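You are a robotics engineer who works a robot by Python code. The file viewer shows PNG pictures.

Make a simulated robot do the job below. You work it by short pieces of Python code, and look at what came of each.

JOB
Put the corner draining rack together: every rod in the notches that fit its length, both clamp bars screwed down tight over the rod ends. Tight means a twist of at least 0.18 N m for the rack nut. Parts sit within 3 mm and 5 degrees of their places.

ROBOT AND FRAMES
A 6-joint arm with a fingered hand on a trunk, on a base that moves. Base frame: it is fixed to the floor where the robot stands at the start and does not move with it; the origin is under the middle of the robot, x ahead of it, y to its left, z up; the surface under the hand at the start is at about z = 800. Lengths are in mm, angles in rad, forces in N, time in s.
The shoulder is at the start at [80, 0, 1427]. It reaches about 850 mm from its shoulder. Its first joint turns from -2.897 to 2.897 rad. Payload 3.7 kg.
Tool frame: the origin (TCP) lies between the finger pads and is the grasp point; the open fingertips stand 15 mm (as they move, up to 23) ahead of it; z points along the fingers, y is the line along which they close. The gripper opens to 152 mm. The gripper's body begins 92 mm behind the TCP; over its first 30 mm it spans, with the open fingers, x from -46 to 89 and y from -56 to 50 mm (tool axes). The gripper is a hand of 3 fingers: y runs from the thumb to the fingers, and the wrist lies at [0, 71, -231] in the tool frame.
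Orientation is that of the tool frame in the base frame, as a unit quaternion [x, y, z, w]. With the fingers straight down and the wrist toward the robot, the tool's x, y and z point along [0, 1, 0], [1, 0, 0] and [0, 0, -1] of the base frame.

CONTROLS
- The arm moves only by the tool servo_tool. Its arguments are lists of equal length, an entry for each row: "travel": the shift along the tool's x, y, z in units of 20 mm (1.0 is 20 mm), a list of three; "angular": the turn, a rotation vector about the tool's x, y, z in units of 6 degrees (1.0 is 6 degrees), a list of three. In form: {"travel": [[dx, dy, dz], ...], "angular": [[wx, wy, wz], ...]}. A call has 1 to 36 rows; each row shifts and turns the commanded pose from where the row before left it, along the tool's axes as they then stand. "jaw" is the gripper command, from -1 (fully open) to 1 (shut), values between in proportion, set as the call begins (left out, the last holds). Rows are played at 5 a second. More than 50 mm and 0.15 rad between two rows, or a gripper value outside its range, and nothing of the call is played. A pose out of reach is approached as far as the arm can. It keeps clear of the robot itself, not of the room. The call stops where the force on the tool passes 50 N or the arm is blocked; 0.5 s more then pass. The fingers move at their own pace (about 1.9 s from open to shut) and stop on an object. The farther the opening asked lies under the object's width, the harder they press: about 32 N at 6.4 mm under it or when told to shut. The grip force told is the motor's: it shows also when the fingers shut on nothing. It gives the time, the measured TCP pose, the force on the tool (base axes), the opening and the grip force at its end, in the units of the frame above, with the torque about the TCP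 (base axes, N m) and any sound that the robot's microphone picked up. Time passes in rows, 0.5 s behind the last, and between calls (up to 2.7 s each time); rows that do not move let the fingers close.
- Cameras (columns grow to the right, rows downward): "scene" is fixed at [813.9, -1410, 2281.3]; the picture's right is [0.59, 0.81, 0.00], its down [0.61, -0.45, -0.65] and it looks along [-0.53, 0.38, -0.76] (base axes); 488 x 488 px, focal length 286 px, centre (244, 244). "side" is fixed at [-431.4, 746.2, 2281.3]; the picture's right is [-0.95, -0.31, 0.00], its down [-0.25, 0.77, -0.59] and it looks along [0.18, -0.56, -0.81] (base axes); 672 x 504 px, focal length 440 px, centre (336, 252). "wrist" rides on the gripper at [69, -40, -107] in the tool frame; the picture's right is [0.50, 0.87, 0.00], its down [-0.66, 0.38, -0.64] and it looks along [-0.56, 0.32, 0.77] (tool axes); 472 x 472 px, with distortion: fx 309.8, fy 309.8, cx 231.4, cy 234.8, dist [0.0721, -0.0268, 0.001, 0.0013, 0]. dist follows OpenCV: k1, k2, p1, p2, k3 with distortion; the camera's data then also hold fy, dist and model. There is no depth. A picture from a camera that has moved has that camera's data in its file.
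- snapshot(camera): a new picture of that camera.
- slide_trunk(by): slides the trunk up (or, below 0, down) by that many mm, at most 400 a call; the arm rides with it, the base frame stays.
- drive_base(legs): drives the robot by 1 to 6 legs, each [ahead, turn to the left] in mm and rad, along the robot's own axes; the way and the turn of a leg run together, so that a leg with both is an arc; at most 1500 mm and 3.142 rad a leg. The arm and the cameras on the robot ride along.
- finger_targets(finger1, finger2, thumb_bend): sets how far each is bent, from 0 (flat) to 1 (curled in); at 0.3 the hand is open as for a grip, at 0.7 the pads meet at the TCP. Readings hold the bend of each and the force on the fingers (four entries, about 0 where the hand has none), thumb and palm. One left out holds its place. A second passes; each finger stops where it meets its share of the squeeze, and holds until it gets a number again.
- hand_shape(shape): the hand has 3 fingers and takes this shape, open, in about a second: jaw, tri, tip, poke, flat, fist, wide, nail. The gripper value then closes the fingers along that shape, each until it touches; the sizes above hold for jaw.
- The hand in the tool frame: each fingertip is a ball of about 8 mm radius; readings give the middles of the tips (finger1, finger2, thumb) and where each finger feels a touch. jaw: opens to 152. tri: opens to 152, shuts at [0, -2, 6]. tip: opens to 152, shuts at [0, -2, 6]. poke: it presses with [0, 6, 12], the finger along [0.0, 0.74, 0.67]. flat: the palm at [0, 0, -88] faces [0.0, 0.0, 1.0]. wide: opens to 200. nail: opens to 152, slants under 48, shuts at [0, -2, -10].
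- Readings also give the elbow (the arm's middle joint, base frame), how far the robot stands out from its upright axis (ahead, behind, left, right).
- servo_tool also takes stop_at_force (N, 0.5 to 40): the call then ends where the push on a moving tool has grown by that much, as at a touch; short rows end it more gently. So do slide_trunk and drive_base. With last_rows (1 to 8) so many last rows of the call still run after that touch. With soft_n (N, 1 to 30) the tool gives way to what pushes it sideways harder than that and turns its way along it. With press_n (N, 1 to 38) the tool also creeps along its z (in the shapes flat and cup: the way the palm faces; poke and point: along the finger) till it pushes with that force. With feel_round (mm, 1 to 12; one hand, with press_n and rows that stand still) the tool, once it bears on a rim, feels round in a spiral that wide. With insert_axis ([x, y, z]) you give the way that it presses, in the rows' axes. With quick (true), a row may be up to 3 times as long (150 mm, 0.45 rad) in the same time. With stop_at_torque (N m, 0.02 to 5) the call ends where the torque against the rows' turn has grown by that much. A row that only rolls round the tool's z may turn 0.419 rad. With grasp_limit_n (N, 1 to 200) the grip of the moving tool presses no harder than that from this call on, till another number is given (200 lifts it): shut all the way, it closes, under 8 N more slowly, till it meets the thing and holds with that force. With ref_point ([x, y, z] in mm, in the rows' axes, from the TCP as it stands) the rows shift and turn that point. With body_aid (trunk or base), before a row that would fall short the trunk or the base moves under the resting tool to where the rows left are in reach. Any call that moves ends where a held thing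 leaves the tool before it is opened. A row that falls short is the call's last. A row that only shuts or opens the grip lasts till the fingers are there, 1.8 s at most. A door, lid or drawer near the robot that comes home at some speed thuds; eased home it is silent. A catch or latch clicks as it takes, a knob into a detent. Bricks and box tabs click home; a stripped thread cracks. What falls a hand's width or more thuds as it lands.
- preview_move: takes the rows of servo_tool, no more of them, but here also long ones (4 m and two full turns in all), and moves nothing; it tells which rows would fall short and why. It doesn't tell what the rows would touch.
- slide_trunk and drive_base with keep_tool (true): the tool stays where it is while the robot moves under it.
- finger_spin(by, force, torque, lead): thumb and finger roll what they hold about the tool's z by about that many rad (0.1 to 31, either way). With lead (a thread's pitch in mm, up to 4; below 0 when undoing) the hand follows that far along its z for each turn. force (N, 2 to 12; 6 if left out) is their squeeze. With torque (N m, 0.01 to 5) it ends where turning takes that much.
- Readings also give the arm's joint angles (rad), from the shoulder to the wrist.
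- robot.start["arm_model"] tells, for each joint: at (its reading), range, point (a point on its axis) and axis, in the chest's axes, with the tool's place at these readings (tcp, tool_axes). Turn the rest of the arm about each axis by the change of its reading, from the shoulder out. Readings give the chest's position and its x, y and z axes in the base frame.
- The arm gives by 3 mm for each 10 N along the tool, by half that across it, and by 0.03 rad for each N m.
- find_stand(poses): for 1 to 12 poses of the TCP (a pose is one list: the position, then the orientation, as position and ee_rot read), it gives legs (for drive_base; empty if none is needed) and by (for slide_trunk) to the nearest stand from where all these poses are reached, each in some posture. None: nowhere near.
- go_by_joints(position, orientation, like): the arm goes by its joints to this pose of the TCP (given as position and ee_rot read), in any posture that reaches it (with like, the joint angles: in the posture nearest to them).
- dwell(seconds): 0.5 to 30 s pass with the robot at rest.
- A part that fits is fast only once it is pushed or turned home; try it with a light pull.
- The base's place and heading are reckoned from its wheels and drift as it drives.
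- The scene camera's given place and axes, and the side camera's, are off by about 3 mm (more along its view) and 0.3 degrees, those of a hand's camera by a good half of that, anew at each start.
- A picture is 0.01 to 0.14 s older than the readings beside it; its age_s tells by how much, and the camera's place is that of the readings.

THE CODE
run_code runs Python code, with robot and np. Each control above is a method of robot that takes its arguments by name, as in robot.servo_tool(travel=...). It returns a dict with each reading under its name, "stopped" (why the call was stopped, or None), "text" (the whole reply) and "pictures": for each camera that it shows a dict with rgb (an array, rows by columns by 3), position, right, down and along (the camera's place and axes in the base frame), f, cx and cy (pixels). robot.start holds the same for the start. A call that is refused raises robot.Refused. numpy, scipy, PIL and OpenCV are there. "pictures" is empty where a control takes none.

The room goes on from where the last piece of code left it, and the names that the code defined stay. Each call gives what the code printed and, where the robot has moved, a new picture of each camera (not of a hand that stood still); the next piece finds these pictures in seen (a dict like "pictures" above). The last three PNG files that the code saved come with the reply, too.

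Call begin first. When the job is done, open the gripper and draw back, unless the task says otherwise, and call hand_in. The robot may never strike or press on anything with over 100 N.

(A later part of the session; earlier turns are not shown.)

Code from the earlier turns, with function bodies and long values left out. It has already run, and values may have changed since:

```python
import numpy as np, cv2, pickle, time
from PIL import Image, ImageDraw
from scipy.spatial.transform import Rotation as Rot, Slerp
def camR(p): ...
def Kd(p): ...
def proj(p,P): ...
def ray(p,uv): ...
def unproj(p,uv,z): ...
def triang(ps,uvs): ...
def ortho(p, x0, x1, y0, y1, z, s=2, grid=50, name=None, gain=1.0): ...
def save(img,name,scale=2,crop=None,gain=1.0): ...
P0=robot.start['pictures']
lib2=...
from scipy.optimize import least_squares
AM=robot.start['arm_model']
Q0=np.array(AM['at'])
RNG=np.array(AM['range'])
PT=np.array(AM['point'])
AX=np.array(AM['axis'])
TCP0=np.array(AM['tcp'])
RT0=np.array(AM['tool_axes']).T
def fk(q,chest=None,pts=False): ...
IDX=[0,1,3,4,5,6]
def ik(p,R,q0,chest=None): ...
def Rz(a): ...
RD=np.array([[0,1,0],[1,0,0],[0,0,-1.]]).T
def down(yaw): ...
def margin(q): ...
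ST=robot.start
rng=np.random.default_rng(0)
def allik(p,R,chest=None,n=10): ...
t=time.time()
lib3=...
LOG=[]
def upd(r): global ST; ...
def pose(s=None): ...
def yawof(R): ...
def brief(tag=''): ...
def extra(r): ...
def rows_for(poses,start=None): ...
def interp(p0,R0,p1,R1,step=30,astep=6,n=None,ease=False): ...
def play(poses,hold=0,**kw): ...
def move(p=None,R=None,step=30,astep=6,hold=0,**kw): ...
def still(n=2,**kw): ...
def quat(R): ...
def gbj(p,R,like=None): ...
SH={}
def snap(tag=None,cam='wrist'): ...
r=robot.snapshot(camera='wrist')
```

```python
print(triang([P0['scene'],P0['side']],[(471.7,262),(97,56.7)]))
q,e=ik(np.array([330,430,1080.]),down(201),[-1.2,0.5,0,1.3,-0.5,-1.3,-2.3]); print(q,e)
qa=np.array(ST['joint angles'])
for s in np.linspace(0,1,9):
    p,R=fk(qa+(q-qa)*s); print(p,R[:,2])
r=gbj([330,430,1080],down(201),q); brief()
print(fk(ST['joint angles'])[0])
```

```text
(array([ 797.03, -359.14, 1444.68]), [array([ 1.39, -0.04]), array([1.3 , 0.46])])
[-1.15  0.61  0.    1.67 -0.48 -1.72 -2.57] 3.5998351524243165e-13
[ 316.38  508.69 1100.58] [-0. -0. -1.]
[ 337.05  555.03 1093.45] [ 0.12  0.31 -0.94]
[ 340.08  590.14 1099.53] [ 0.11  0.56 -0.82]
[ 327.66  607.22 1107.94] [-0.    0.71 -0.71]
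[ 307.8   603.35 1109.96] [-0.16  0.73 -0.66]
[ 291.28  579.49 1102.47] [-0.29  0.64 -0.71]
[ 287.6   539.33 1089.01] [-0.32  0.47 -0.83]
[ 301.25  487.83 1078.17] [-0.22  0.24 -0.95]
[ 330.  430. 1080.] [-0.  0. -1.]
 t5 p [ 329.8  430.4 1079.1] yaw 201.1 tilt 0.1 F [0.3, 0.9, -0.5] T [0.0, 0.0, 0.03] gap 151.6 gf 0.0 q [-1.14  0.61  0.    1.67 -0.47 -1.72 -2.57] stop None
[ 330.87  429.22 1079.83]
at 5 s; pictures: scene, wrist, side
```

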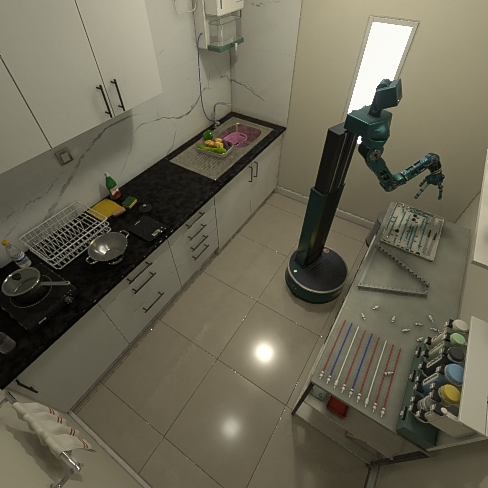

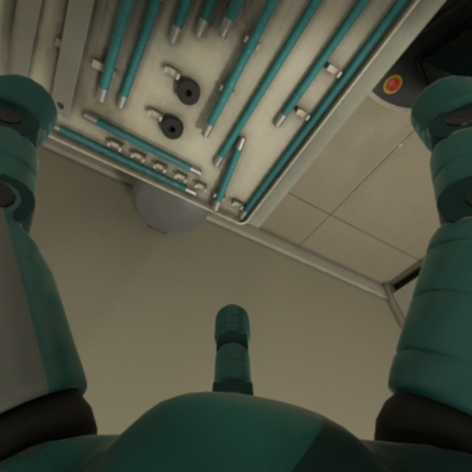

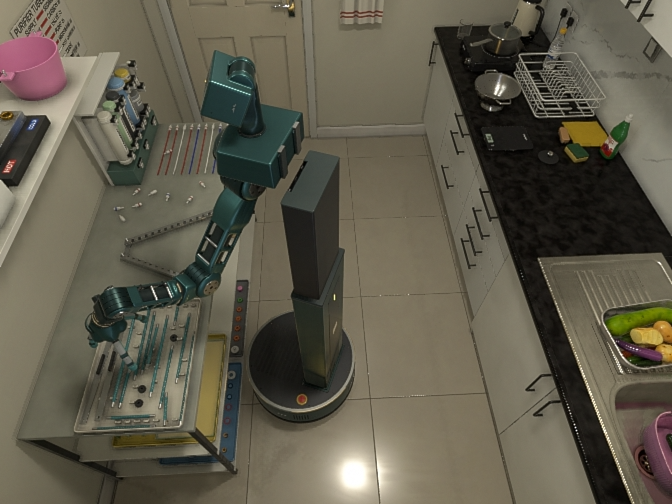

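```python
r=upd(robot.slide_trunk(by=-130)); extra(r); brief(); print(ST['chest position'])
lib4=r'''
_p=robot.start['pictures']['wrist']; _t,_R=pose(robot.start)
RC=np.array([[0.5,0.866025,0],[-0.663414,0.383022,-0.642788],[-0.55667,0.321394,0.766044]])  # rows: right, down, along in tool
TC=np.array([69.3,-40,-107.])
def campose(target,dist,yaw,tilt=40):
    # tool down(yaw), then turned by tilt about camera right so that 40 = camera straight down
    R=down(yaw)@Rot.from_rotvec(RC[0]*np.radians(-tilt)).as_matrix()
    a=R@RC[2]; c=np.array(target,float)-a*dist
    return c-R@TC,R
def lowest(p,R):
    pts=np.array([[73,42,6],[-73,42,6],[0,-84,6],[69,-40,-107],[0,0,0]],float)
    return (pts@R.T+p)[:,2].min()-10
'''
open('lib4.py','w').write(lib4); exec(lib4)
p=snap('t0'); t,R=pose()
print(R.T@(p['position']-t), (camR(p)@R))
print(campose([400,400,805],300,201)[1]@RC[2])
for tgt in [(300,480,805),(450,520,805),(380,250,805),(520,300,805),(420,-100,820),(620,-30,820),(380,20,820),(480,-230,820)]:
  for yaw in (201,171,141,111,231,261):
    pp,R=campose(tgt,260,yaw)
    q,e=ik(pp,R,ST['joint angles']); 
    if e>1: q,e=ik(pp,R,[0,0.4,0,1.5,0.5,-1.4,2.3])
    print(tgt,yaw,pp,int(lowest(pp,R)),q,round(e,1))
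```

```text
t7 p [330.4 430.  949.9] yaw 201.1 tilt 0.2 F [0.2, 0.0, 0.2] T [0.02, -0.01, 0.03] gap 151.6 gf 0.1 q [-1.14  0.6   0.    1.67 -0.47 -1.72 -2.57] stop None
[0.2, -0.2, 1298.9]
[  69.74  -38.64 -107.82] [[ 0.5   0.87  0.  ]
 [-0.66  0.38 -0.64]
 [-0.56  0.32  0.77]]
[-0.77  0.62 -0.17]
(300, 480, 805) 201 [397.91 400.73 819.61] 777 [-0.64  0.52  0.    1.17  0.42 -1.19 -2.71] 0.0
(300, 480, 805) 171 [345.15 362.39 819.61] 777 [-0.74  0.14  0.    1.77  0.03 -1.25 -2.03] 0.0
(300, 480, 805) 141 [280.3  355.57 819.61] 777 [-1.11 -0.05  0.    1.99 -0.48 -1.49 -1.2 ] 0.0
(300, 480, 805) 111 [220.73 382.09 819.61] 777 [-1.52  0.1   0.    1.82 -0.7  -1.97 -0.47] 0.0
(300, 480, 805) 231 [424.43 460.3  819.61] 777 [-0.71  1.02  0.    0.24  0.68 -0.93  2.87] 32.0
(300, 480, 805) 261 [417.61 525.15 819.61] 777 [-0.84  1.07  0.    0.24  0.69 -0.99  2.52] 92.9
(450, 520, 805) 201 [547.91 440.73 819.61] 777 [-0.55  1.08  0.    0.05  0.78 -0.57  3.  ] 49.5
(450, 520, 805) 171 [495.15 402.39 819.61] 777 [-0.59  0.59  0.    1.05  0.14 -1.   -2.22] 0.0
(450, 520, 805) 141 [430.3  395.57 819.61] 777 [-0.81  0.29  0.    1.55 -0.34 -1.28 -1.43] 0.0
(450, 520, 805) 111 [370.73 422.09 819.61] 777 [-1.14  0.32  0.    1.51 -0.65 -1.68 -0.7 ] 0.0
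(450, 520, 805) 231 [574.43 500.3  819.61] 777 [-0.64  1.06  0.    0.24  0.68 -0.71  2.8 ] 120.7
(450, 520, 805) 261 [567.61 565.15 819.61] 777 [-0.75  1.1   0.    0.24  0.71 -0.8   2.38] 177.8
(380, 250, 805) 201 [477.91 170.73 819.61] 777 [-0.08  0.53  0.    1.12  0.67 -1.45  3.  ] 16.9
(380, 250, 805) 171 [425.15 132.39 819.61] 777 [ 0.01  0.11  0.    1.8   0.45 -1.43 -2.73] 0.0
(380, 250, 805) 141 [360.3  125.57 819.61] 777 [-0.08 -0.27  0.    2.19  0.11 -1.28 -2.16] 0.0
(380, 250, 805) 111 [300.73 152.09 819.61] 777 [-0.79 -0.47  0.    2.33 -0.56 -1.5  -1.  ] 0.0
(380, 250, 805) 231 [504.43 230.3  819.61] 777 [-0.28  1.    0.    0.24  0.68 -1.26  2.52] 9.5
(380, 250, 805) 261 [497.61 295.15 819.61] 777 [-0.47  1.04  0.    0.24  0.62 -1.35  2.25] 46.9
(520, 300, 805) 201 [617.91 220.73 819.61] 777 [-0.17  1.02  0.    0.24  0.68 -0.92  2.86] 36.8
(520, 300, 805) 171 [565.15 182.39 819.61] 777 [-0.1   0.56  0.    1.12  0.43 -1.17 -2.74] 0.0
(520, 300, 805) 141 [500.3  175.57 819.61] 777 [-0.19  0.16  0.    1.74  0.04 -1.25 -2.06] 0.0
(520, 300, 805) 111 [440.73 202.09 819.61] 777 [-0.56 -0.04  0.    1.98 -0.46 -1.47 -1.23] 0.0
(520, 300, 805) 231 [644.43 280.3  819.61] 777 [-0.3   1.07  0.    0.24  0.69 -0.98  2.51] 97.2
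(520, 300, 805) 261 [637.61 345.15 819.61] 777 [-0.45  1.1   0.    0.24  0.63 -1.1   2.16] 135.4
(420, -100, 820) 201 [ 517.91 -179.27  834.61] 792 [ 0.55  1.04  0.    0.24  0.62 -1.44  2.3 ] 18.8
(420, -100, 820) 171 [ 465.15 -217.61  834.61] 792 [ 0.76  0.71  0.    0.88  0.65 -1.57  2.76] 0.0
(420, -100, 820) 141 [ 400.3  -224.43  834.61] 792 [ 0.99  0.39  0.    1.38  0.71 -1.57  3.  ] 32.6
(420, -100, 820) 111 [ 340.73 -197.91  834.61] 792 [ 1.08 -0.    0.    2.    0.46 -1.52 -2.71] 0.0
(420, -100, 820) 231 [ 544.43 -119.7   834.61] 792 [ 0.33  1.06  0.    0.24  0.53 -1.56  2.04] 35.7
(420, -100, 820) 261 [537.61 -54.85 834.61] 792 [ 0.11  1.06  0.    0.24  0.39 -1.71  1.77] 29.1
(620, -30, 820) 201 [ 717.91 -109.27  834.61] 792 [ 0.32  1.1   0.    0.24  0.68 -1.02  2.44] 110.1
(620, -30, 820) 171 [ 665.15 -147.61  834.61] 792 [ 0.45  1.06  0.    0.24  0.68 -0.95  2.79] 53.9
(620, -30, 820) 141 [ 600.3  -154.43  834.61] 792 [ 0.54  0.72  0.    0.86  0.5  -1.14 -2.89] 0.0
(620, -30, 820) 111 [ 540.73 -127.91  834.61] 792 [ 0.5   0.27  0.    1.64  0.15 -1.27 -2.22] 0.0
(620, -30, 820) 231 [744.43 -49.7  834.61] 792 [ 0.16  1.13  0.    0.24  0.6  -1.15  2.09] 142.4
(620, -30, 820) 261 [737.61  15.15 834.61] 792 [-0.    1.14  0.    0.24  0.46 -1.33  1.75] 146.9
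(380, 20, 820) 201 [477.91 -59.27 834.61] 792 [ 0.38  0.61  0.    1.07  0.66 -1.73  2.7 ] 0.0
(380, 20, 820) 171 [425.15 -97.61 834.61] 792 [ 0.62  0.34  0.    1.52  0.67 -1.71  3.  ] 9.2
(380, 20, 820) 141 [ 360.3  -104.43  834.61] 792 [ 0.82  0.02  0.    1.98  0.57 -1.63 -2.92] 0.0
(380, 20, 820) 111 [300.73 -77.91 834.61] 792 [ 0.94 -0.37  0.    2.33  0.4  -1.43 -2.61] 0.0
(380, 20, 820) 231 [504.43   0.3  834.61] 792 [ 0.15  0.89  0.    0.51  0.6  -1.67  2.3 ] 0.0
(380, 20, 820) 261 [497.61  65.15 834.61] 792 [-0.09  1.02  0.    0.24  0.49 -1.68  1.98] 5.0
(480, -230, 820) 201 [ 577.91 -309.27  834.61] 792 [ 0.66  1.11  0.    0.24  0.6  -1.29  2.16] 91.9
(480, -230, 820) 171 [ 525.15 -347.61  834.61] 792 [ 0.84  1.07  0.    0.24  0.67 -1.18  2.47] 58.9
(480, -230, 820) 141 [ 460.3  -354.43  834.61] 792 [ 1.    1.02  0.    0.24  0.69 -1.12  2.77] 3.9
(480, -230, 820) 111 [ 400.73 -327.91  834.61] 792 [ 1.1   0.41  0.    1.42  0.48 -1.38 -2.8 ] 0.0
(480, -230, 820) 231 [ 604.43 -249.7   834.61] 792 [ 0.48  1.12  0.    0.24  0.47 -1.45  1.85] 99.2
(480, -230, 820) 261 [ 597.61 -184.85  834.61] 792 [ 0.29  1.1   0.    0.24  0.29 -1.64  1.54] 79.7
at 7 s; pictures: scene, wrist, side
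```

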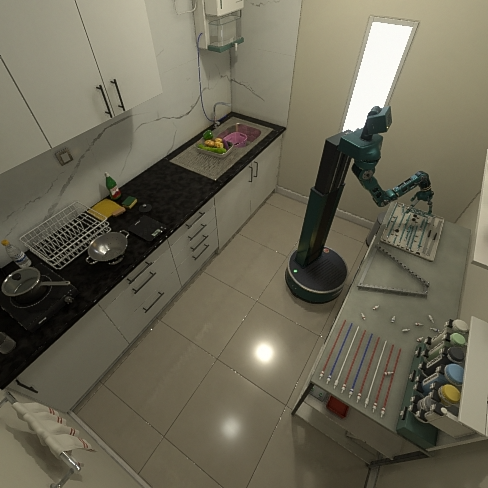

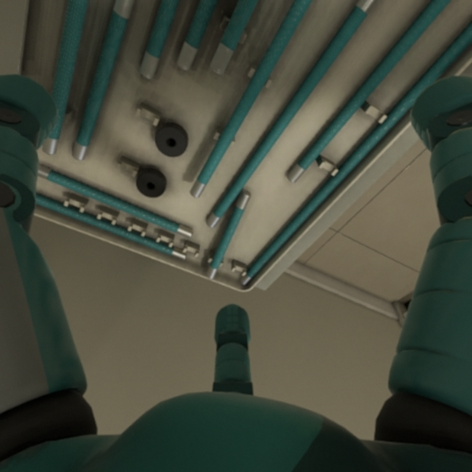

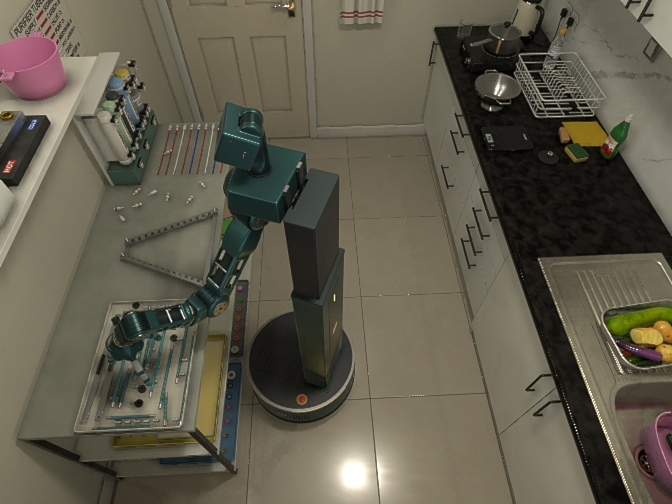

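```python
lib4=lib4.replace('np.radians(-tilt)','np.radians(tilt)'); open('lib4.py','w').write(lib4); exec(lib4)
print(campose([400,400,805],300,201)[1]@RC[2])
for tgt in [(280,450,805),(430,500,805),(350,230,805),(500,280,805),(420,-100,820),(620,-30,820),(380,20,820),(480,-230,820)]:
  for yaw in (141,171,201,231,261,291):
    pp,R=campose(tgt,260,yaw)
    q,e=ik(pp,R,ST['joint angles']); 
    if e>1: q,e=ik(pp,R,[0,0.4,0,1.5,0.5,-1.4,2.3])
    if e<1: print(tgt,yaw,pp,int(lowest(pp,R)),q,round(e,1))
```

```text
[-0.  0. -1.]
(280, 450, 805) 201 [285.82 445.3  931.6 ] 862 [-1.51  0.7   0.    1.1  -1.18 -1.63 -2.44] 0.0
(280, 450, 805) 231 [287.39 448.84 931.6 ] 862 [-1.51  0.41  0.    1.63 -0.96 -1.31 -2.88] 0.0
(280, 450, 805) 261 [286.98 452.69 931.6 ] 862 [-1.38  0.2   0.    1.95 -0.4  -1.03  2.85] 0.0
(280, 450, 805) 291 [284.7  455.82 931.6 ] 862 [-1.1   0.13  0.    2.04  0.45 -1.08  2.09] 0.0
(430, 500, 805) 231 [437.39 498.84 931.6 ] 862 [-1.21  0.66  0.    1.18 -0.84 -0.97 -2.9 ] 0.0
(430, 500, 805) 261 [436.98 502.69 931.6 ] 862 [-1.06  0.47  0.    1.52 -0.06 -0.81  2.56] 0.0
(430, 500, 805) 291 [434.7  505.82 931.6 ] 862 [-0.85  0.48  0.    1.51  0.74 -1.05  1.76] 0.0
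(350, 230, 805) 171 [352.69 223.02 931.6 ] 862 [-1.18  0.35  0.    1.72 -1.29 -1.89 -2.64] 0.0
(350, 230, 805) 201 [355.82 225.3  931.6 ] 862 [-1.23  0.11  0.    2.08 -1.08 -1.57 -2.89] 0.0
(350, 230, 805) 261 [356.98 232.69 931.6 ] 862 [-0.7  -0.27  0.    2.46  0.33 -1.06  2.2 ] 0.0
(350, 230, 805) 291 [354.7  235.82 931.6 ] 862 [-0.28 -0.13  0.    2.35  1.07 -1.57  1.63] 0.0
(500, 280, 805) 171 [502.69 273.02 931.6 ] 862 [-0.94  0.72  0.    1.07 -1.17 -1.59 -2.44] 0.0
(500, 280, 805) 201 [505.82 275.3  931.6 ] 862 [-0.93  0.42  0.    1.61 -0.93 -1.26 -2.9 ] 0.0
(500, 280, 805) 231 [507.39 278.84 931.6 ] 862 [-0.79  0.22  0.    1.92 -0.33 -1.    2.8 ] 0.0
(500, 280, 805) 261 [506.98 282.69 931.6 ] 862 [-0.52  0.17  0.    1.99  0.52 -1.09  2.04] 0.0
(500, 280, 805) 291 [504.7  285.82 931.6 ] 862 [-0.3   0.3   0.    1.8   1.07 -1.5   1.54] 0.0
(420, -100, 820) 141 [ 418.84 -107.39  946.6 ] 877 [-0.24  0.15  0.    2.08 -1.12 -1.63 -2.91] 0.0
(420, -100, 820) 201 [ 425.82 -104.7   946.6 ] 877 [ 0.24 -0.24  0.    2.51  0.21 -1.1   2.32] 0.0
(420, -100, 820) 231 [ 427.39 -101.16  946.6 ] 877 [ 0.68 -0.13  0.    2.41  1.02 -1.55  1.72] 0.0
(420, -100, 820) 261 [426.98 -97.31 946.6 ] 877 [ 0.81  0.11  0.    2.14  1.41 -2.    1.52] 0.0
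(620, -30, 820) 141 [618.84 -37.39 946.6 ] 877 [-0.28  0.77  0.    1.01 -1.14 -1.47 -2.5 ] 0.0
(620, -30, 820) 201 [625.82 -34.7  946.6 ] 877 [-0.08  0.3   0.    1.86 -0.12 -0.99  2.61] 0.0
(620, -30, 820) 231 [627.39 -31.16 946.6 ] 877 [ 0.17  0.3   0.    1.87  0.67 -1.17  1.91] 0.0
(620, -30, 820) 261 [626.98 -27.31 946.6 ] 877 [ 0.35  0.46  0.    1.6   1.13 -1.58  1.45] 0.0
(620, -30, 820) 291 [624.7  -24.18 946.6 ] 877 [ 0.39  0.75  0.    1.06  1.24 -1.99  1.02] 0.0
(380, 20, 820) 141 [378.84  12.61 946.6 ] 877 [-0.63  0.19  0.    2.02 -1.33 -1.91 -2.79] 0.0
(380, 20, 820) 171 [382.69  13.02 946.6 ] 877 [-0.7  -0.05  0.    2.33 -1.08 -1.61 -2.98] 0.0
(380, 20, 820) 201 [385.82  15.3  946.6 ] 877 [-0.54 -0.32  0.    2.57 -0.57 -1.2   2.97] 0.0
(380, 20, 820) 261 [386.98  22.69 946.6 ] 877 [ 0.53 -0.19  0.    2.47  1.25 -1.8   1.6 ] 0.0
(480, -230, 820) 171 [ 482.69 -236.98  946.6 ] 877 [ 0.32  0.11  0.    2.14 -0.25 -1.09  2.7 ] 0.0
(480, -230, 820) 201 [ 485.82 -234.7   946.6 ] 877 [ 0.64  0.08  0.    2.18  0.59 -1.22  2.01] 0.0
(480, -230, 820) 231 [ 487.39 -231.16  946.6 ] 877 [ 0.87  0.24  0.    1.96  1.13 -1.63  1.58] 0.0
at 7 s; pictures: none, as the robot has not moved
```

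```python
lib5=r'''
def check(poses,q=None):
    q=np.array(ST['joint angles']) if q is None else q; worst=0; dq=0; mm=9
    for p,R in poses:
        qn,e=ik(p,R,q); worst=max(worst,e); dq=max(dq,np.abs(qn-q).max()); mm=min(mm,margin(qn)); q=qn
    return worst,dq,mm,q
def go(p=None,R=None,step=35,astep=7,hold=0,**kw):
    p0,R0=pose(); p=p0 if p is None else np.array(p,float); R=R0 if R is None else R
    ps=interp(p0,R0,p,R,step,astep); w,dq,mm,q=check(ps)
    if w>1.0 or dq>0.6: raise Exception('path bad %s %s %s'%(w,dq,q))
    return play(ps,hold,**kw)
def camat(c,yaw,tilt):
    R=down(yaw)@Rot.from_rotvec(RC[0]*np.radians(tilt)).as_matrix()
    return np.array(c,float)-R@TC,R
'''
open('lib5.py','w').write(lib5); exec(lib5)
for i,(c,yaw) in enumerate([((290,430,1070),201),((420,470,1070),211),((470,300,1070),191),((350,240,1070),191)]):
    pp,R=camat(c,yaw,30); print(pp,lowest(pp,R))
    go(pp,R,hold=2); brief(); snap('a%d'%i)
im=np.vstack([np.hstack([save(SH['a%d'%(2*j+i)]['rgb'],None,1.6,gain=1.3) for i in range(2)]) for j in range(2)])
Image.fromarray(im).save('m.png')
```

```text
[277.73 439.95 937.33] 880.0214376040126
  >> mean force: [-0.12, -0.03, 0.01] | joints allow a turn about the tool's z of: [0.698, -0.524]
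 t8 p [277.2 440.3 938.3] yaw 204.4 tilt 30.5 F [-0.3, -0.1, -0.8] T [0.0, -0.02, 0.0] gap 151.6 gf 0.0 q [-1.48  0.64  0.    1.34 -1.05 -1.68 -2.51] stop None
[406.19 477.67 937.33] 880.0214376040127
  >> mean force: [0.75, -0.07, -0.03] | joints allow a turn about the tool's z of: [0.698, -0.175]
 t10 p [405.  476.4 935.5] yaw 214.5 tilt 29.9 F [0.2, 0.0, -0.6] T [0.0, -0.01, 0.0] gap 151.6 gf 0.0 q [-1.24  0.77  0.    1.09 -0.89 -1.3  -2.63] stop None
[459.64 311.93 937.33] 880.0214376040126
  >> mean force: [0.03, -0.53, 0.2] | joints allow a turn about the tool's z of: [1.047, -0.175]
 t12 p [461.5 313.8 936.3] yaw 194.2 tilt 29.7 F [0.5, -0.3, -0.1] T [-0.03, 0.02, 0.0] gap 151.6 gf 0.0 q [-1.01  0.54  0.    1.54 -0.92 -1.52 -2.73] stop None
[339.64 251.93 937.33] 880.0214376040126
  >> mean force: [-0.19, -0.16, 0.32] | joints allow a turn about the tool's z of: [0.698, -0.175]
 t13 p [339.6 250.2 937.9] yaw 194.6 tilt 30.0 F [0.5, -0.2, 0.2] T [-0.04, 0.0, 0.0] gap 151.6 gf 0.0 q [-1.22  0.25  0.    2.03 -1.04 -1.77 -2.8 ] stop None
at 13 s; pictures: scene, wrist, side, m.png
```

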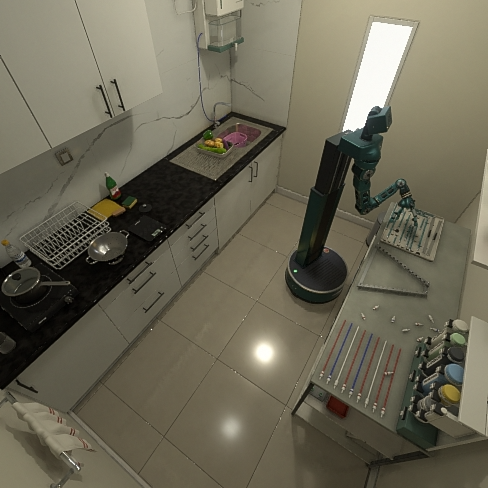

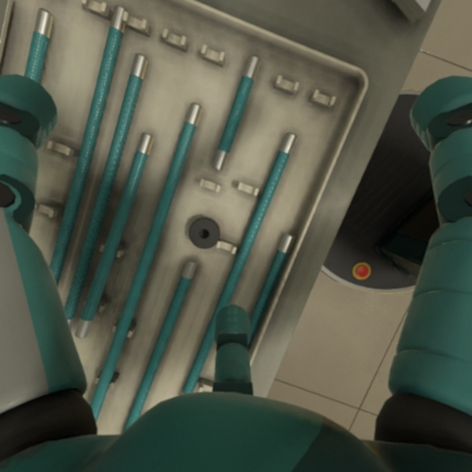

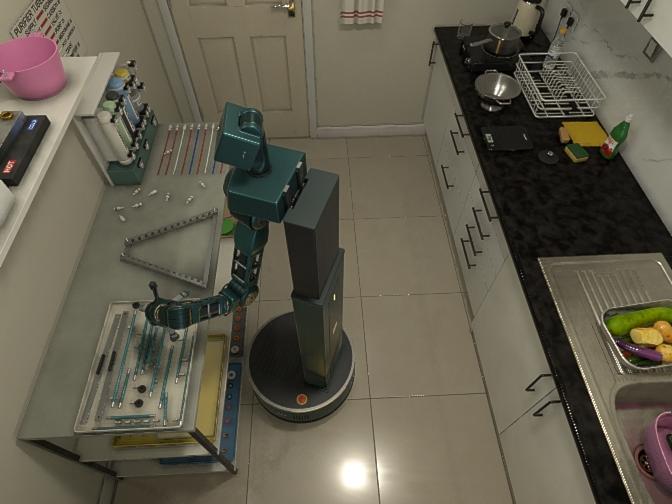

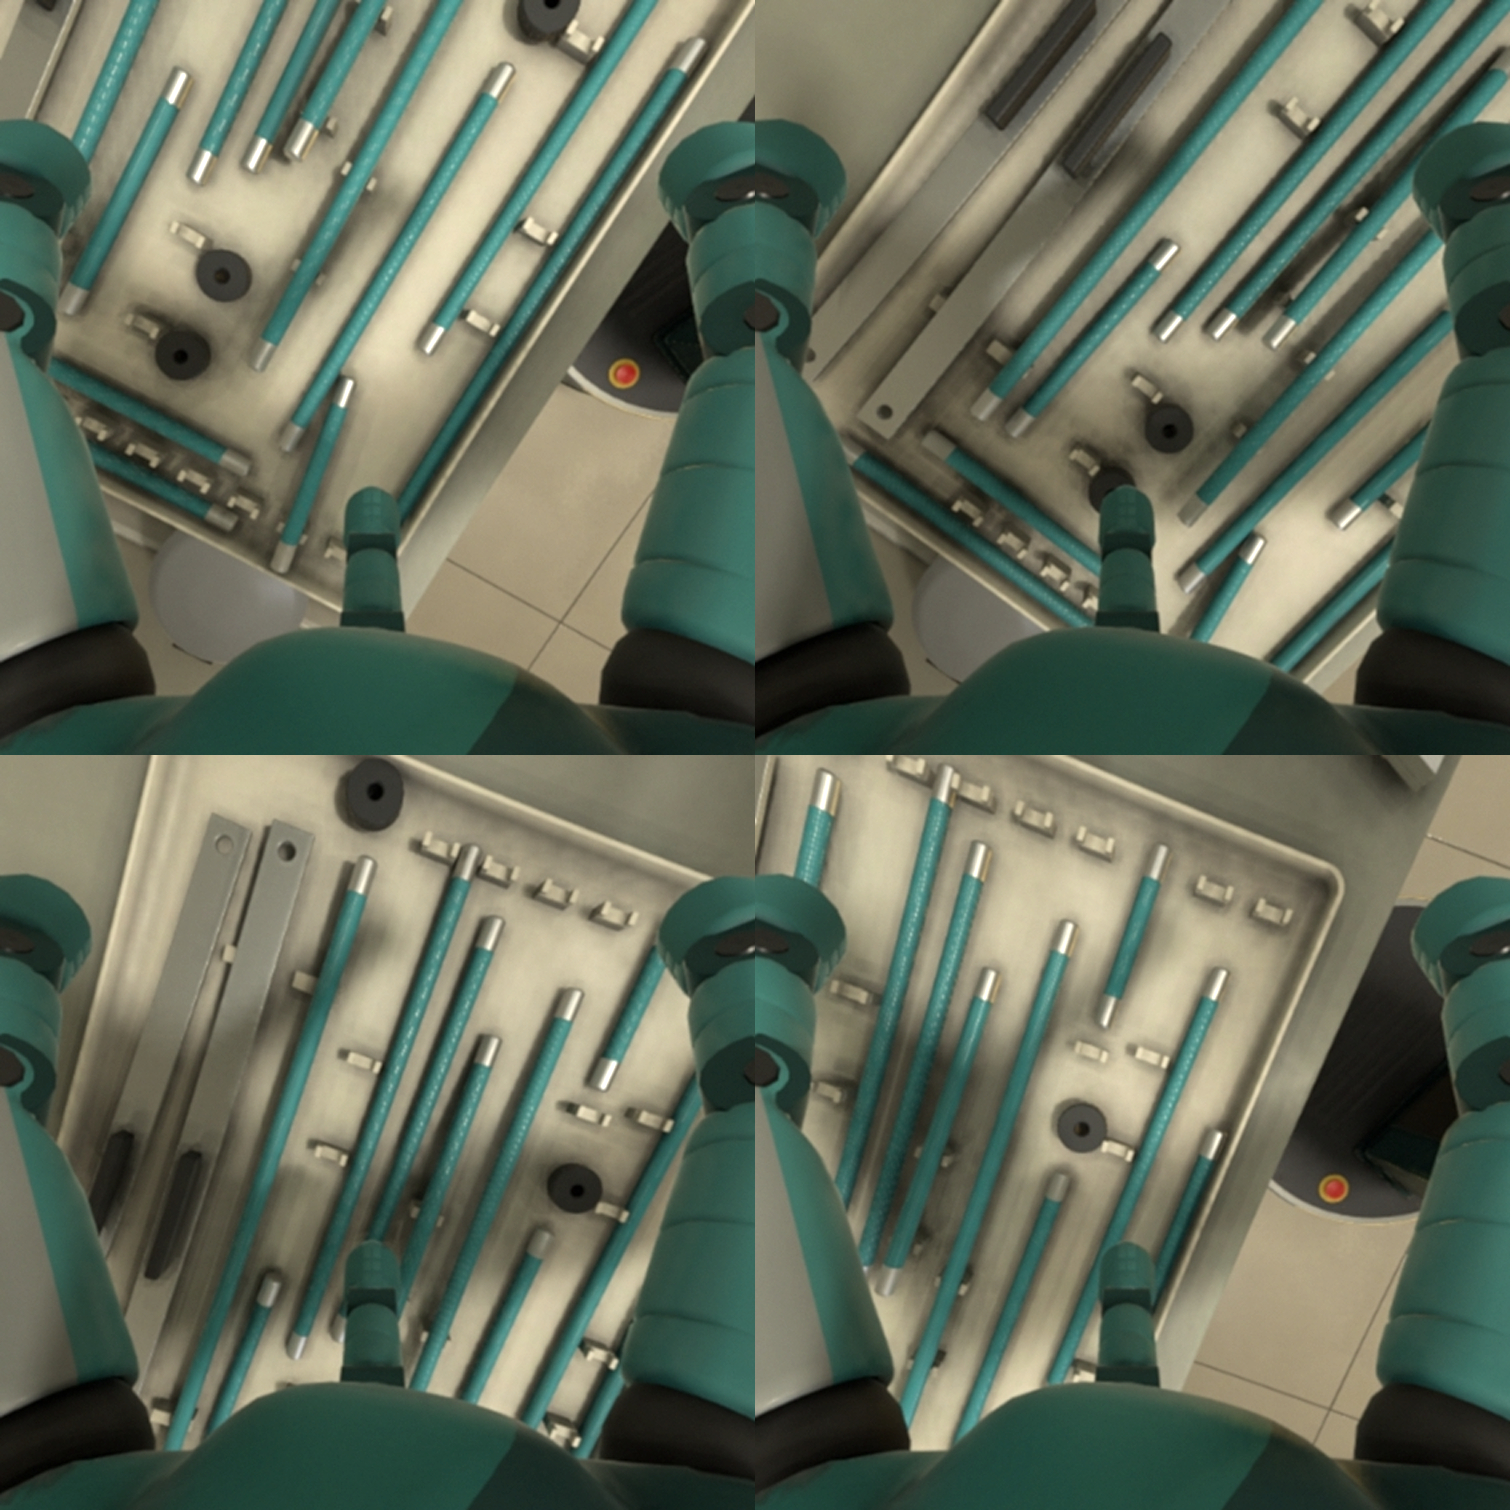

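```python
for i,(c,yaw,tl) in enumerate([((400,380,1070),201,35),((230,400,1050),211,35),((270,540,1050),231,40),((390,560,1050),241,40)]):
    pp,R=camat(c,yaw,tl); print(pp,lowest(pp,R))
    go(pp,R,hold=2); brief(); snap('a%d'%(i+4))
def mosaic(tags,name='m.png',sc=1.6,gain=1.3,crop=None,cols=2):
    ims=[save(SH[t]['rgb'],None,sc,crop,gain) for t in tags]
    while len(ims)%cols: ims.append(ims[0]*0)
    Image.fromarray(np.vstack([np.hstack(ims[j:j+cols]) for j in range(0,len(ims),cols)])).save(name)
mosaic(['a4','a5','a6','a7'])
```

```text
[396.76 382.63 936.46] 873.2342698694927
  >> mean force: [-0.17, 0.5, 0.34] | joints allow a turn about the tool's z of: [1.047, -0.175]
 t15 p [395.8 382.5 934.9] yaw 205.9 tilt 35.3 F [0.2, 0.1, -0.7] T [-0.01, 0.0, 0.01] gap 151.6 gf 0.1 q [-1.24  0.56  0.    1.44 -1.02 -1.49 -2.68] stop None
[226.36 402.03 916.46] 853.2342698694927
  >> mean force: [-0.21, -0.4, 0.1] | joints allow a turn about the tool's z of: [0.698, -0.349]
 t17 p [226.9 402.9 917.9] yaw 215.2 tilt 34.9 F [0.2, 0.0, 0.1] T [0.01, 0.01, -0.01] gap 151.6 gf 0.2 q [-1.62  0.44  0.    1.57 -1.11 -1.68 -2.6 ] stop None
[277.39 538.84 916.6 ] 847.8685011200364
  >> mean force: [-0.05, 0.61, -0.3] | joints allow a turn about the tool's z of: [0.698, -0.175]
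 t18 p [277.9 539.8 916.8] yaw 237.2 tilt 39.9 F [-0.6, -1.3, -1.4] T [0.01, 0.0, 0.01] gap 151.6 gf 0.0 q [-1.54  0.68  0.    1.08 -1.05 -1.18 -2.62] stop None
[397.48 560.14 916.6 ] 847.8685011200364
  >> mean force: [0.64, 0.11, 0.33] | joints allow a turn about the tool's z of: [0.873, 0.0]
 t20 p [396.  559.4 916.4] yaw 247.2 tilt 39.9 F [-0.1, 0.6, -0.1] T [0.02, 0.03, -0.07] gap 151.6 gf 0.1 q [-1.29  0.72  0.    1.   -0.83 -0.83 -2.88] stop None
at 20 s; pictures: scene, wrist, side, m.png
```

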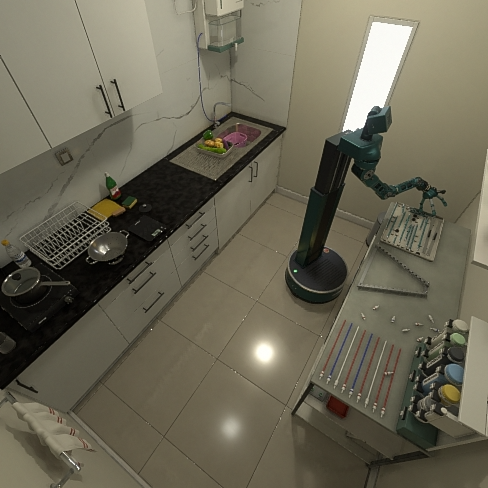

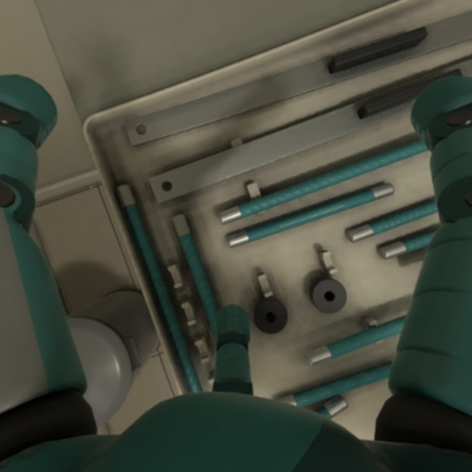

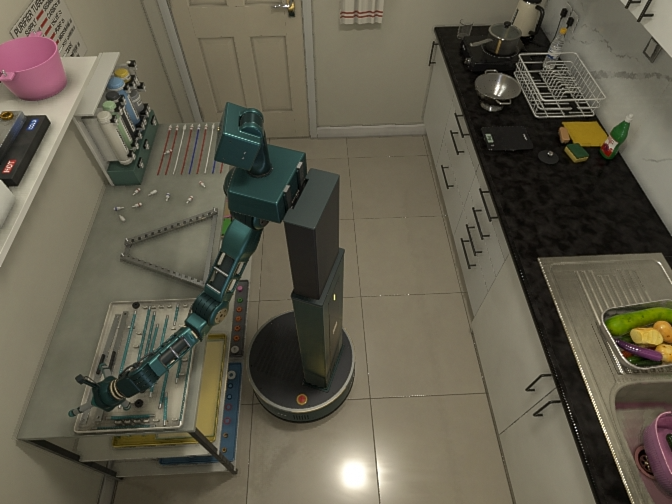

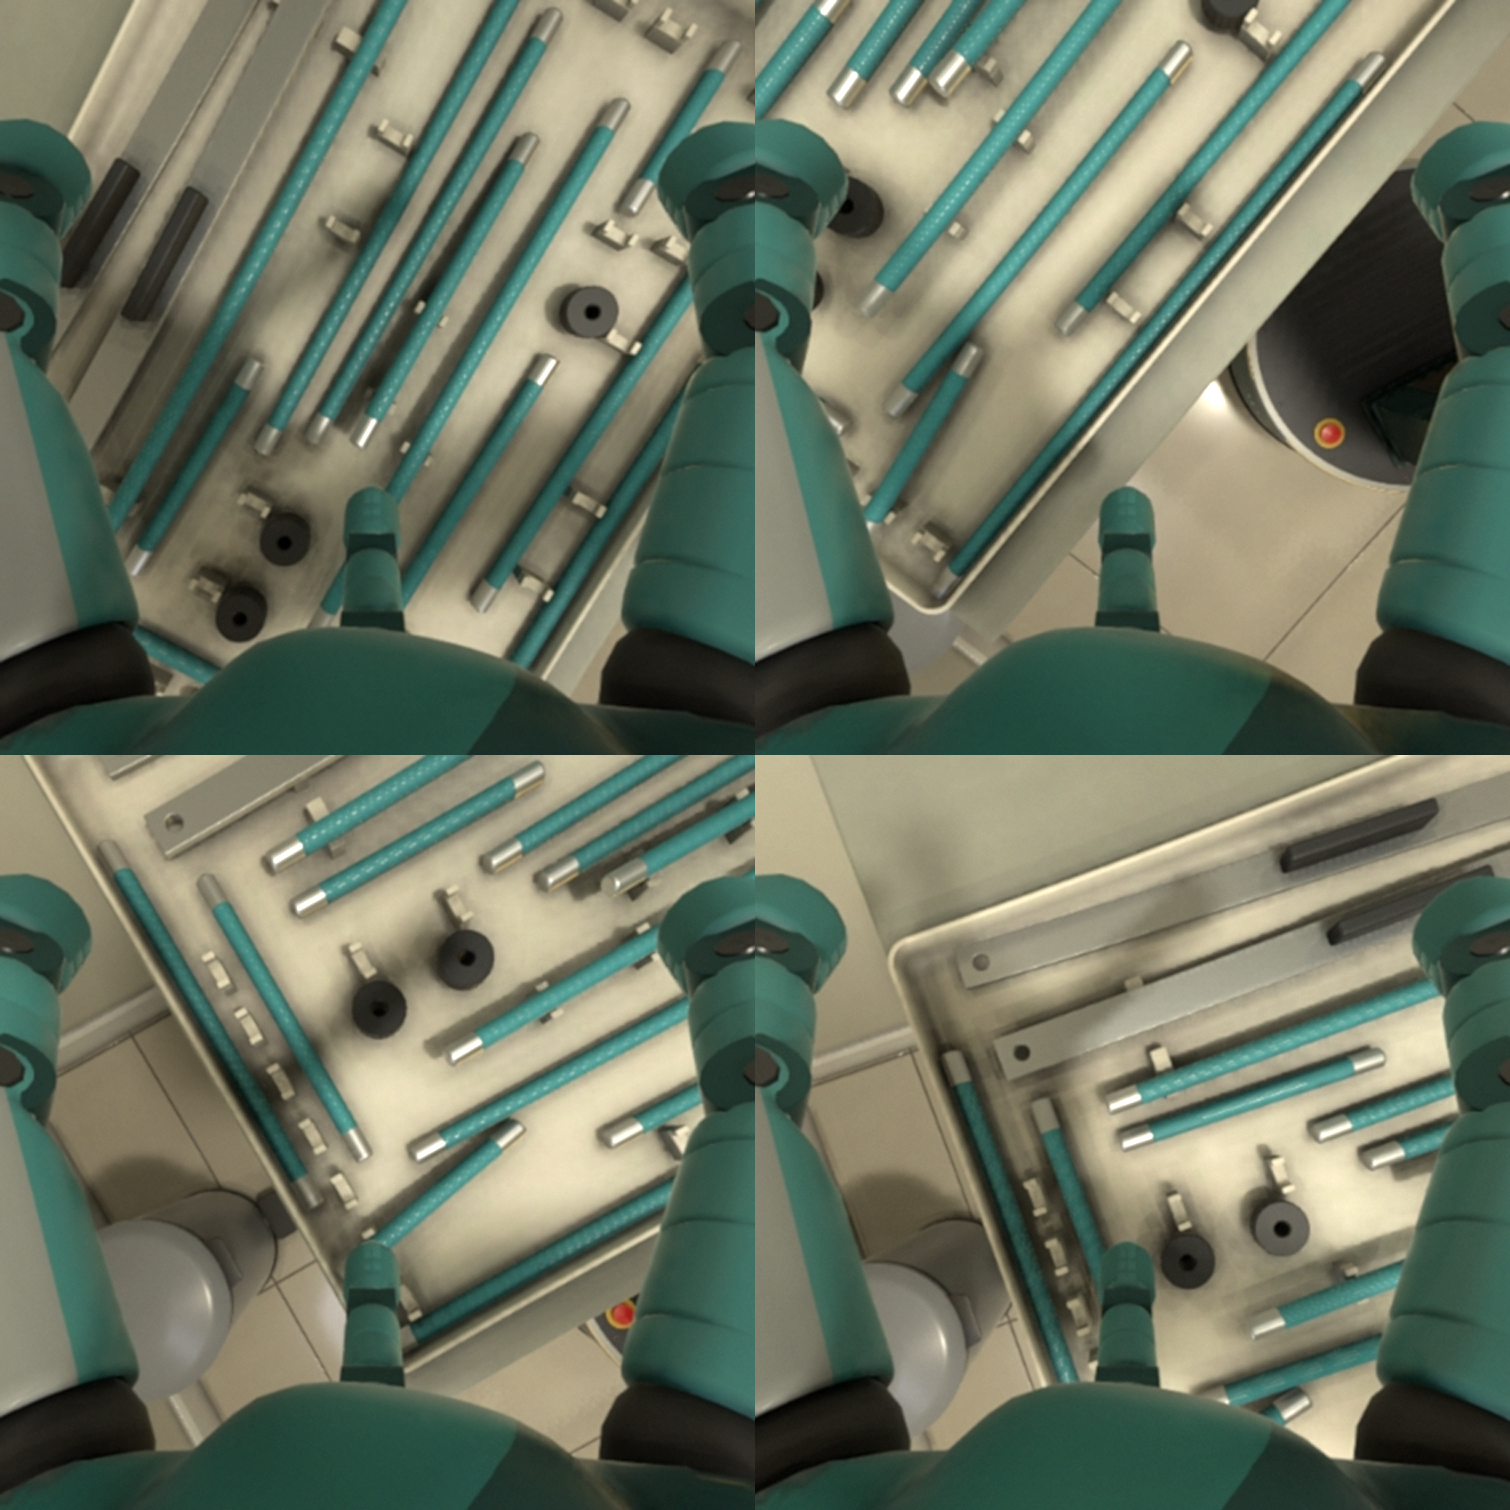

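```python
go([420,380,1000],down(201)); brief()
pp,R=camat((450,-100,1100),215,35)
q,e=ik(pp,R,[0,0.4,0,1.5,0.5,-1.4,2.3]); print(q,e)
qa=np.array(ST['joint angles'])
lo=[]
for s in np.linspace(0,1,13):
    p_,R_=fk(qa+(q-qa)*s); lo.append(lowest(p_,R_)); print(p_,R_[:,2],lo[-1])
if min(lo)>880:
    gbj(pp,R,q); brief(); still(2); snap('f0')
    mosaic(['f0'],sc=2.5,cols=1)
```

```text
>> joints allow a turn about the tool's z of: [0.698, -0.175]
 t22 p [ 421.6  379.5 1001. ] yaw 201.2 tilt 0.5 F [-0.7, -0.1, -0.9] T [0.01, 0.03, 0.02] gap 151.6 gf 0.1 q [-0.91  0.7   0.    1.72 -0.35 -1.77 -2.78] stop None
[ 0.42 -0.05  0.    2.5   0.58 -1.46  2.16] 1.3588540025872036e-13
[ 421.38  378.94 1000.29] [ 0.01  0.   -1.  ] 983.8202277327063
[439.31 381.   993.86] [-0.05  0.31 -0.95] 957.586543328793
[ 468.31  377.25 1002.08] [ 0.01  0.59 -0.81] 955.6864106803338
[ 506.14  359.31 1020.88] [ 0.18  0.78 -0.61] 971.0792896012648
[ 547.16  321.79 1044.18] [ 0.41  0.83 -0.38] 975.5121083056072
[ 583.81  263.85 1065.21] [ 0.66  0.73 -0.19] 980.7668307542691
[ 608.59  189.65 1077.93] [ 0.86  0.51 -0.06] 984.7083456685414
[ 616.05  107.56 1078.4 ] [ 0.98  0.22 -0.03] 985.9347793448818
[ 604.22   28.27 1065.68] [ 0.99 -0.07 -0.1 ] 984.1065508371124
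[ 575.12  -37.67 1042.13] [ 0.92 -0.31 -0.25] 980.0505267723439
[ 534.17  -82.29 1012.98] [ 0.79 -0.42 -0.46] 951.1980941561176
[ 488.74 -101.97  985.29] [ 0.64 -0.39 -0.66] 915.6349426977192
[446.22 -98.23 966.46] [ 0.52 -0.24 -0.82] 903.2342685587323
 t28 p [446.8 -98.  967.1] yaw 219.9 tilt 34.8 F [-0.4, 0.0, 0.3] T [0.02, 0.01, 0.0] gap 151.6 gf 0.1 q [ 0.42 -0.04  0.    2.5   0.58 -1.46  2.15] stop None
  >> mean force: [0.16, -0.23, 0.16] | joints allow a turn about the tool's z of: [0.698, -0.698]
at 28 s; pictures: scene, wrist, side, m.png
```

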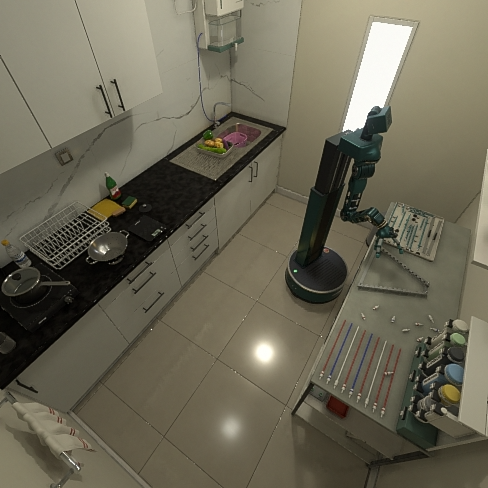

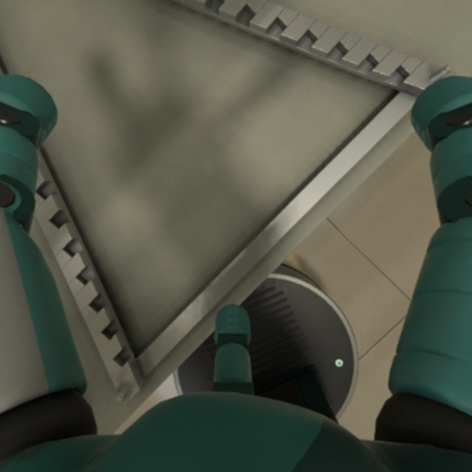

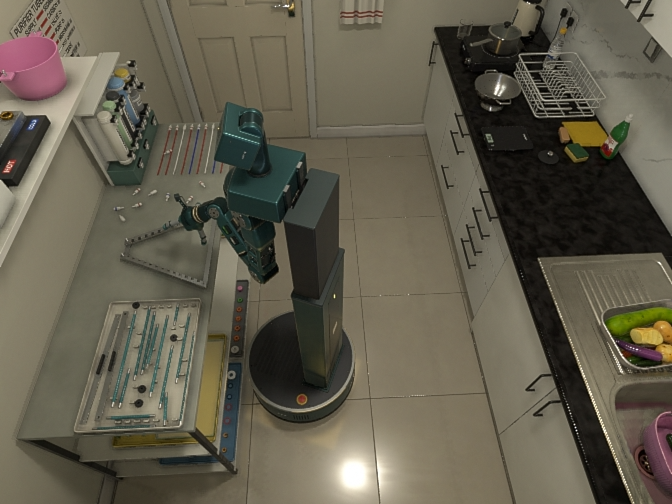

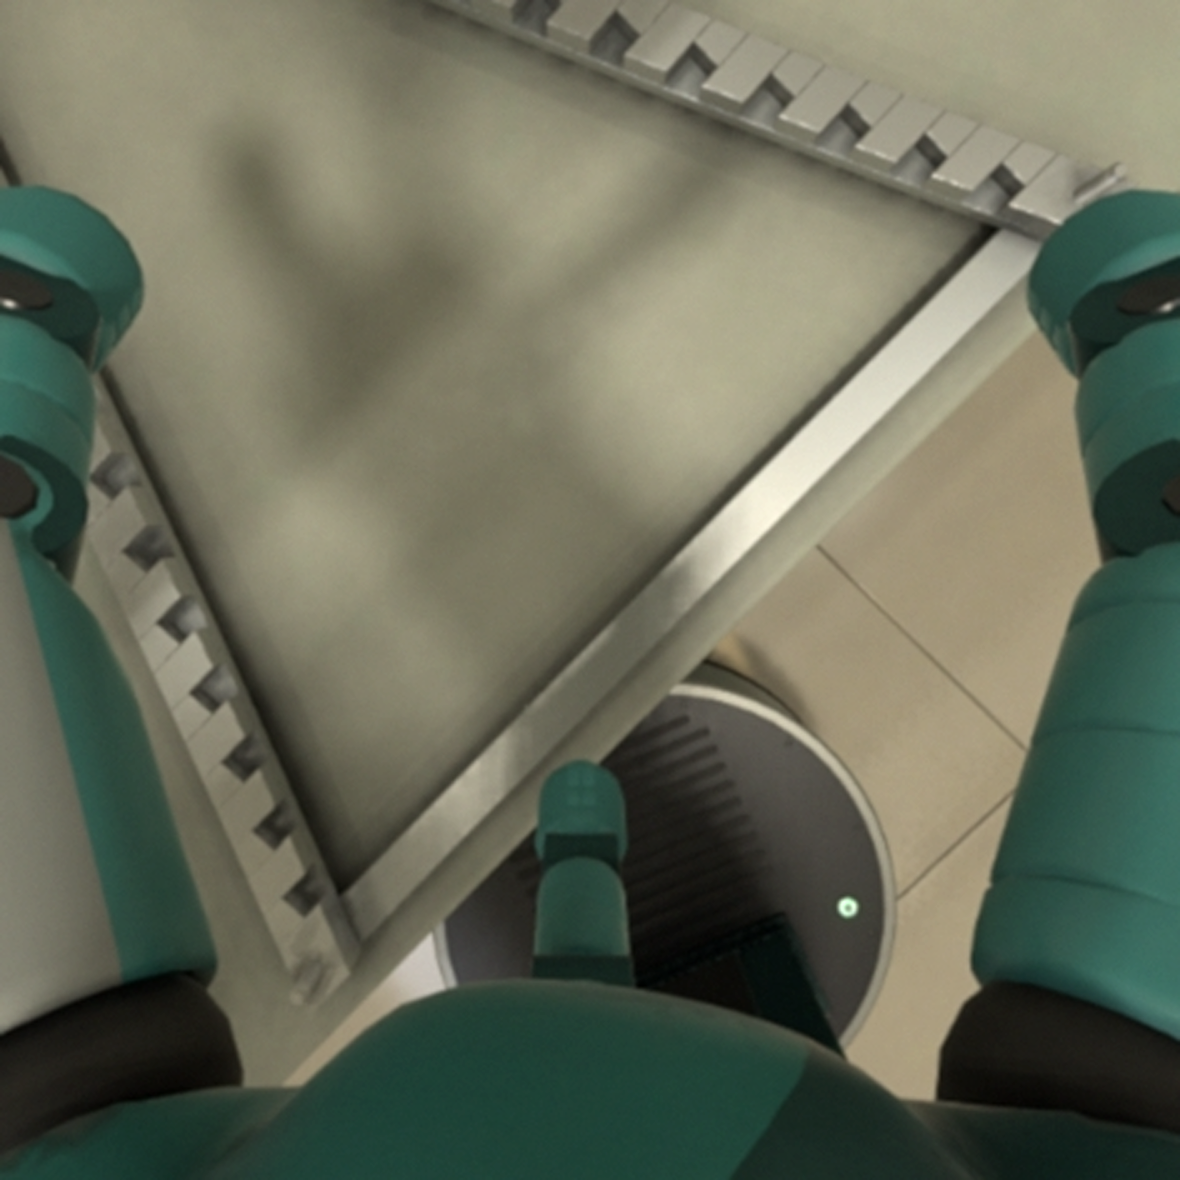

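```python
for i,(c,yaw,tl) in enumerate([((510,-210,1060),201,28),((600,-120,1060),211,28),((690,-20,1060),211,28),((570,30,1060),221,28),((440,30,1060),241,28)]):
    pp,R=camat(c,yaw,tl); print(pp,lowest(pp,R))
    go(pp,R,hold=2); brief(); snap('f%d'%(i+1))
mosaic(['f1','f2','f3','f4'],gain=1.1); mosaic(['f5'],'m2.png',sc=2,cols=1,gain=1.1)
```

```text
[ 494.14 -197.14  927.96] 873.1230808096326
  >> mean force: [0.2, -0.68, -0.04] | joints allow a turn about the tool's z of: [0.698, -0.873]
 t30 p [ 494.1 -197.5  927.2] yaw 203.8 tilt 28.0 F [-0.1, -0.4, -0.3] T [0.01, 0.02, 0.02] gap 151.6 gf 0.0 q [ 0.54  0.16  0.    2.13  0.49 -1.38  2.22] stop None
[ 582.15 -110.09  927.96] 873.1230808096326
  >> mean force: [-0.13, 0.33, 0.02] | joints allow a turn about the tool's z of: [0.524, -1.047]
 t31 p [ 581.9 -110.6  928.7] yaw 213.8 tilt 28.4 F [-0.2, 0.3, 0.8] T [0.02, 0.03, 0.0] gap 151.6 gf 0.0 q [ 0.26  0.3   0.    1.93  0.41 -1.29  2.26] stop None
[672.15 -10.09 927.96] 873.1230808096326
  >> mean force: [0.11, 0.46, 0.1] | joints allow a turn about the tool's z of: [0.349, -1.745]
 t33 p [671.9  -8.2 928.1] yaw 214.1 tilt 27.7 F [0.4, 0.0, -0.1] T [-0.01, -0.01, 0.0] gap 151.6 gf 0.0 q [-0.01  0.51  0.    1.58  0.2  -1.09  2.45] stop None
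[550.7   36.66 927.96] 873.1230808096326
  >> mean force: [-0.44, -0.16, 0.22] | joints allow a turn about the tool's z of: [0.524, -1.047]
 t34 p [551.5  36.3 927.6] yaw 224.1 tilt 28.3 F [-0.9, 0.3, -0.6] T [0.0, 0.02, -0.01] gap 151.6 gf 0.1 q [-0.07  0.19  0.    2.1   0.27 -1.3   2.4 ] stop None
[419.59  29.65 927.96] 873.1230808096326
  >> mean force: [-0.8, 0.06, 0.92] | joints allow a turn about the tool's z of: [0.873, -0.524]
 t36 p [418.2  29.6 928.7] yaw 244.0 tilt 28.2 F [-0.4, 0.9, -0.2] T [0.03, 0.05, -0.02] gap 151.6 gf 0.1 q [ 0.17 -0.13  0.    2.48  0.73 -1.57  2.05] stop None
at 36 s; pictures: scene, wrist, side, m.png, m2.png
```

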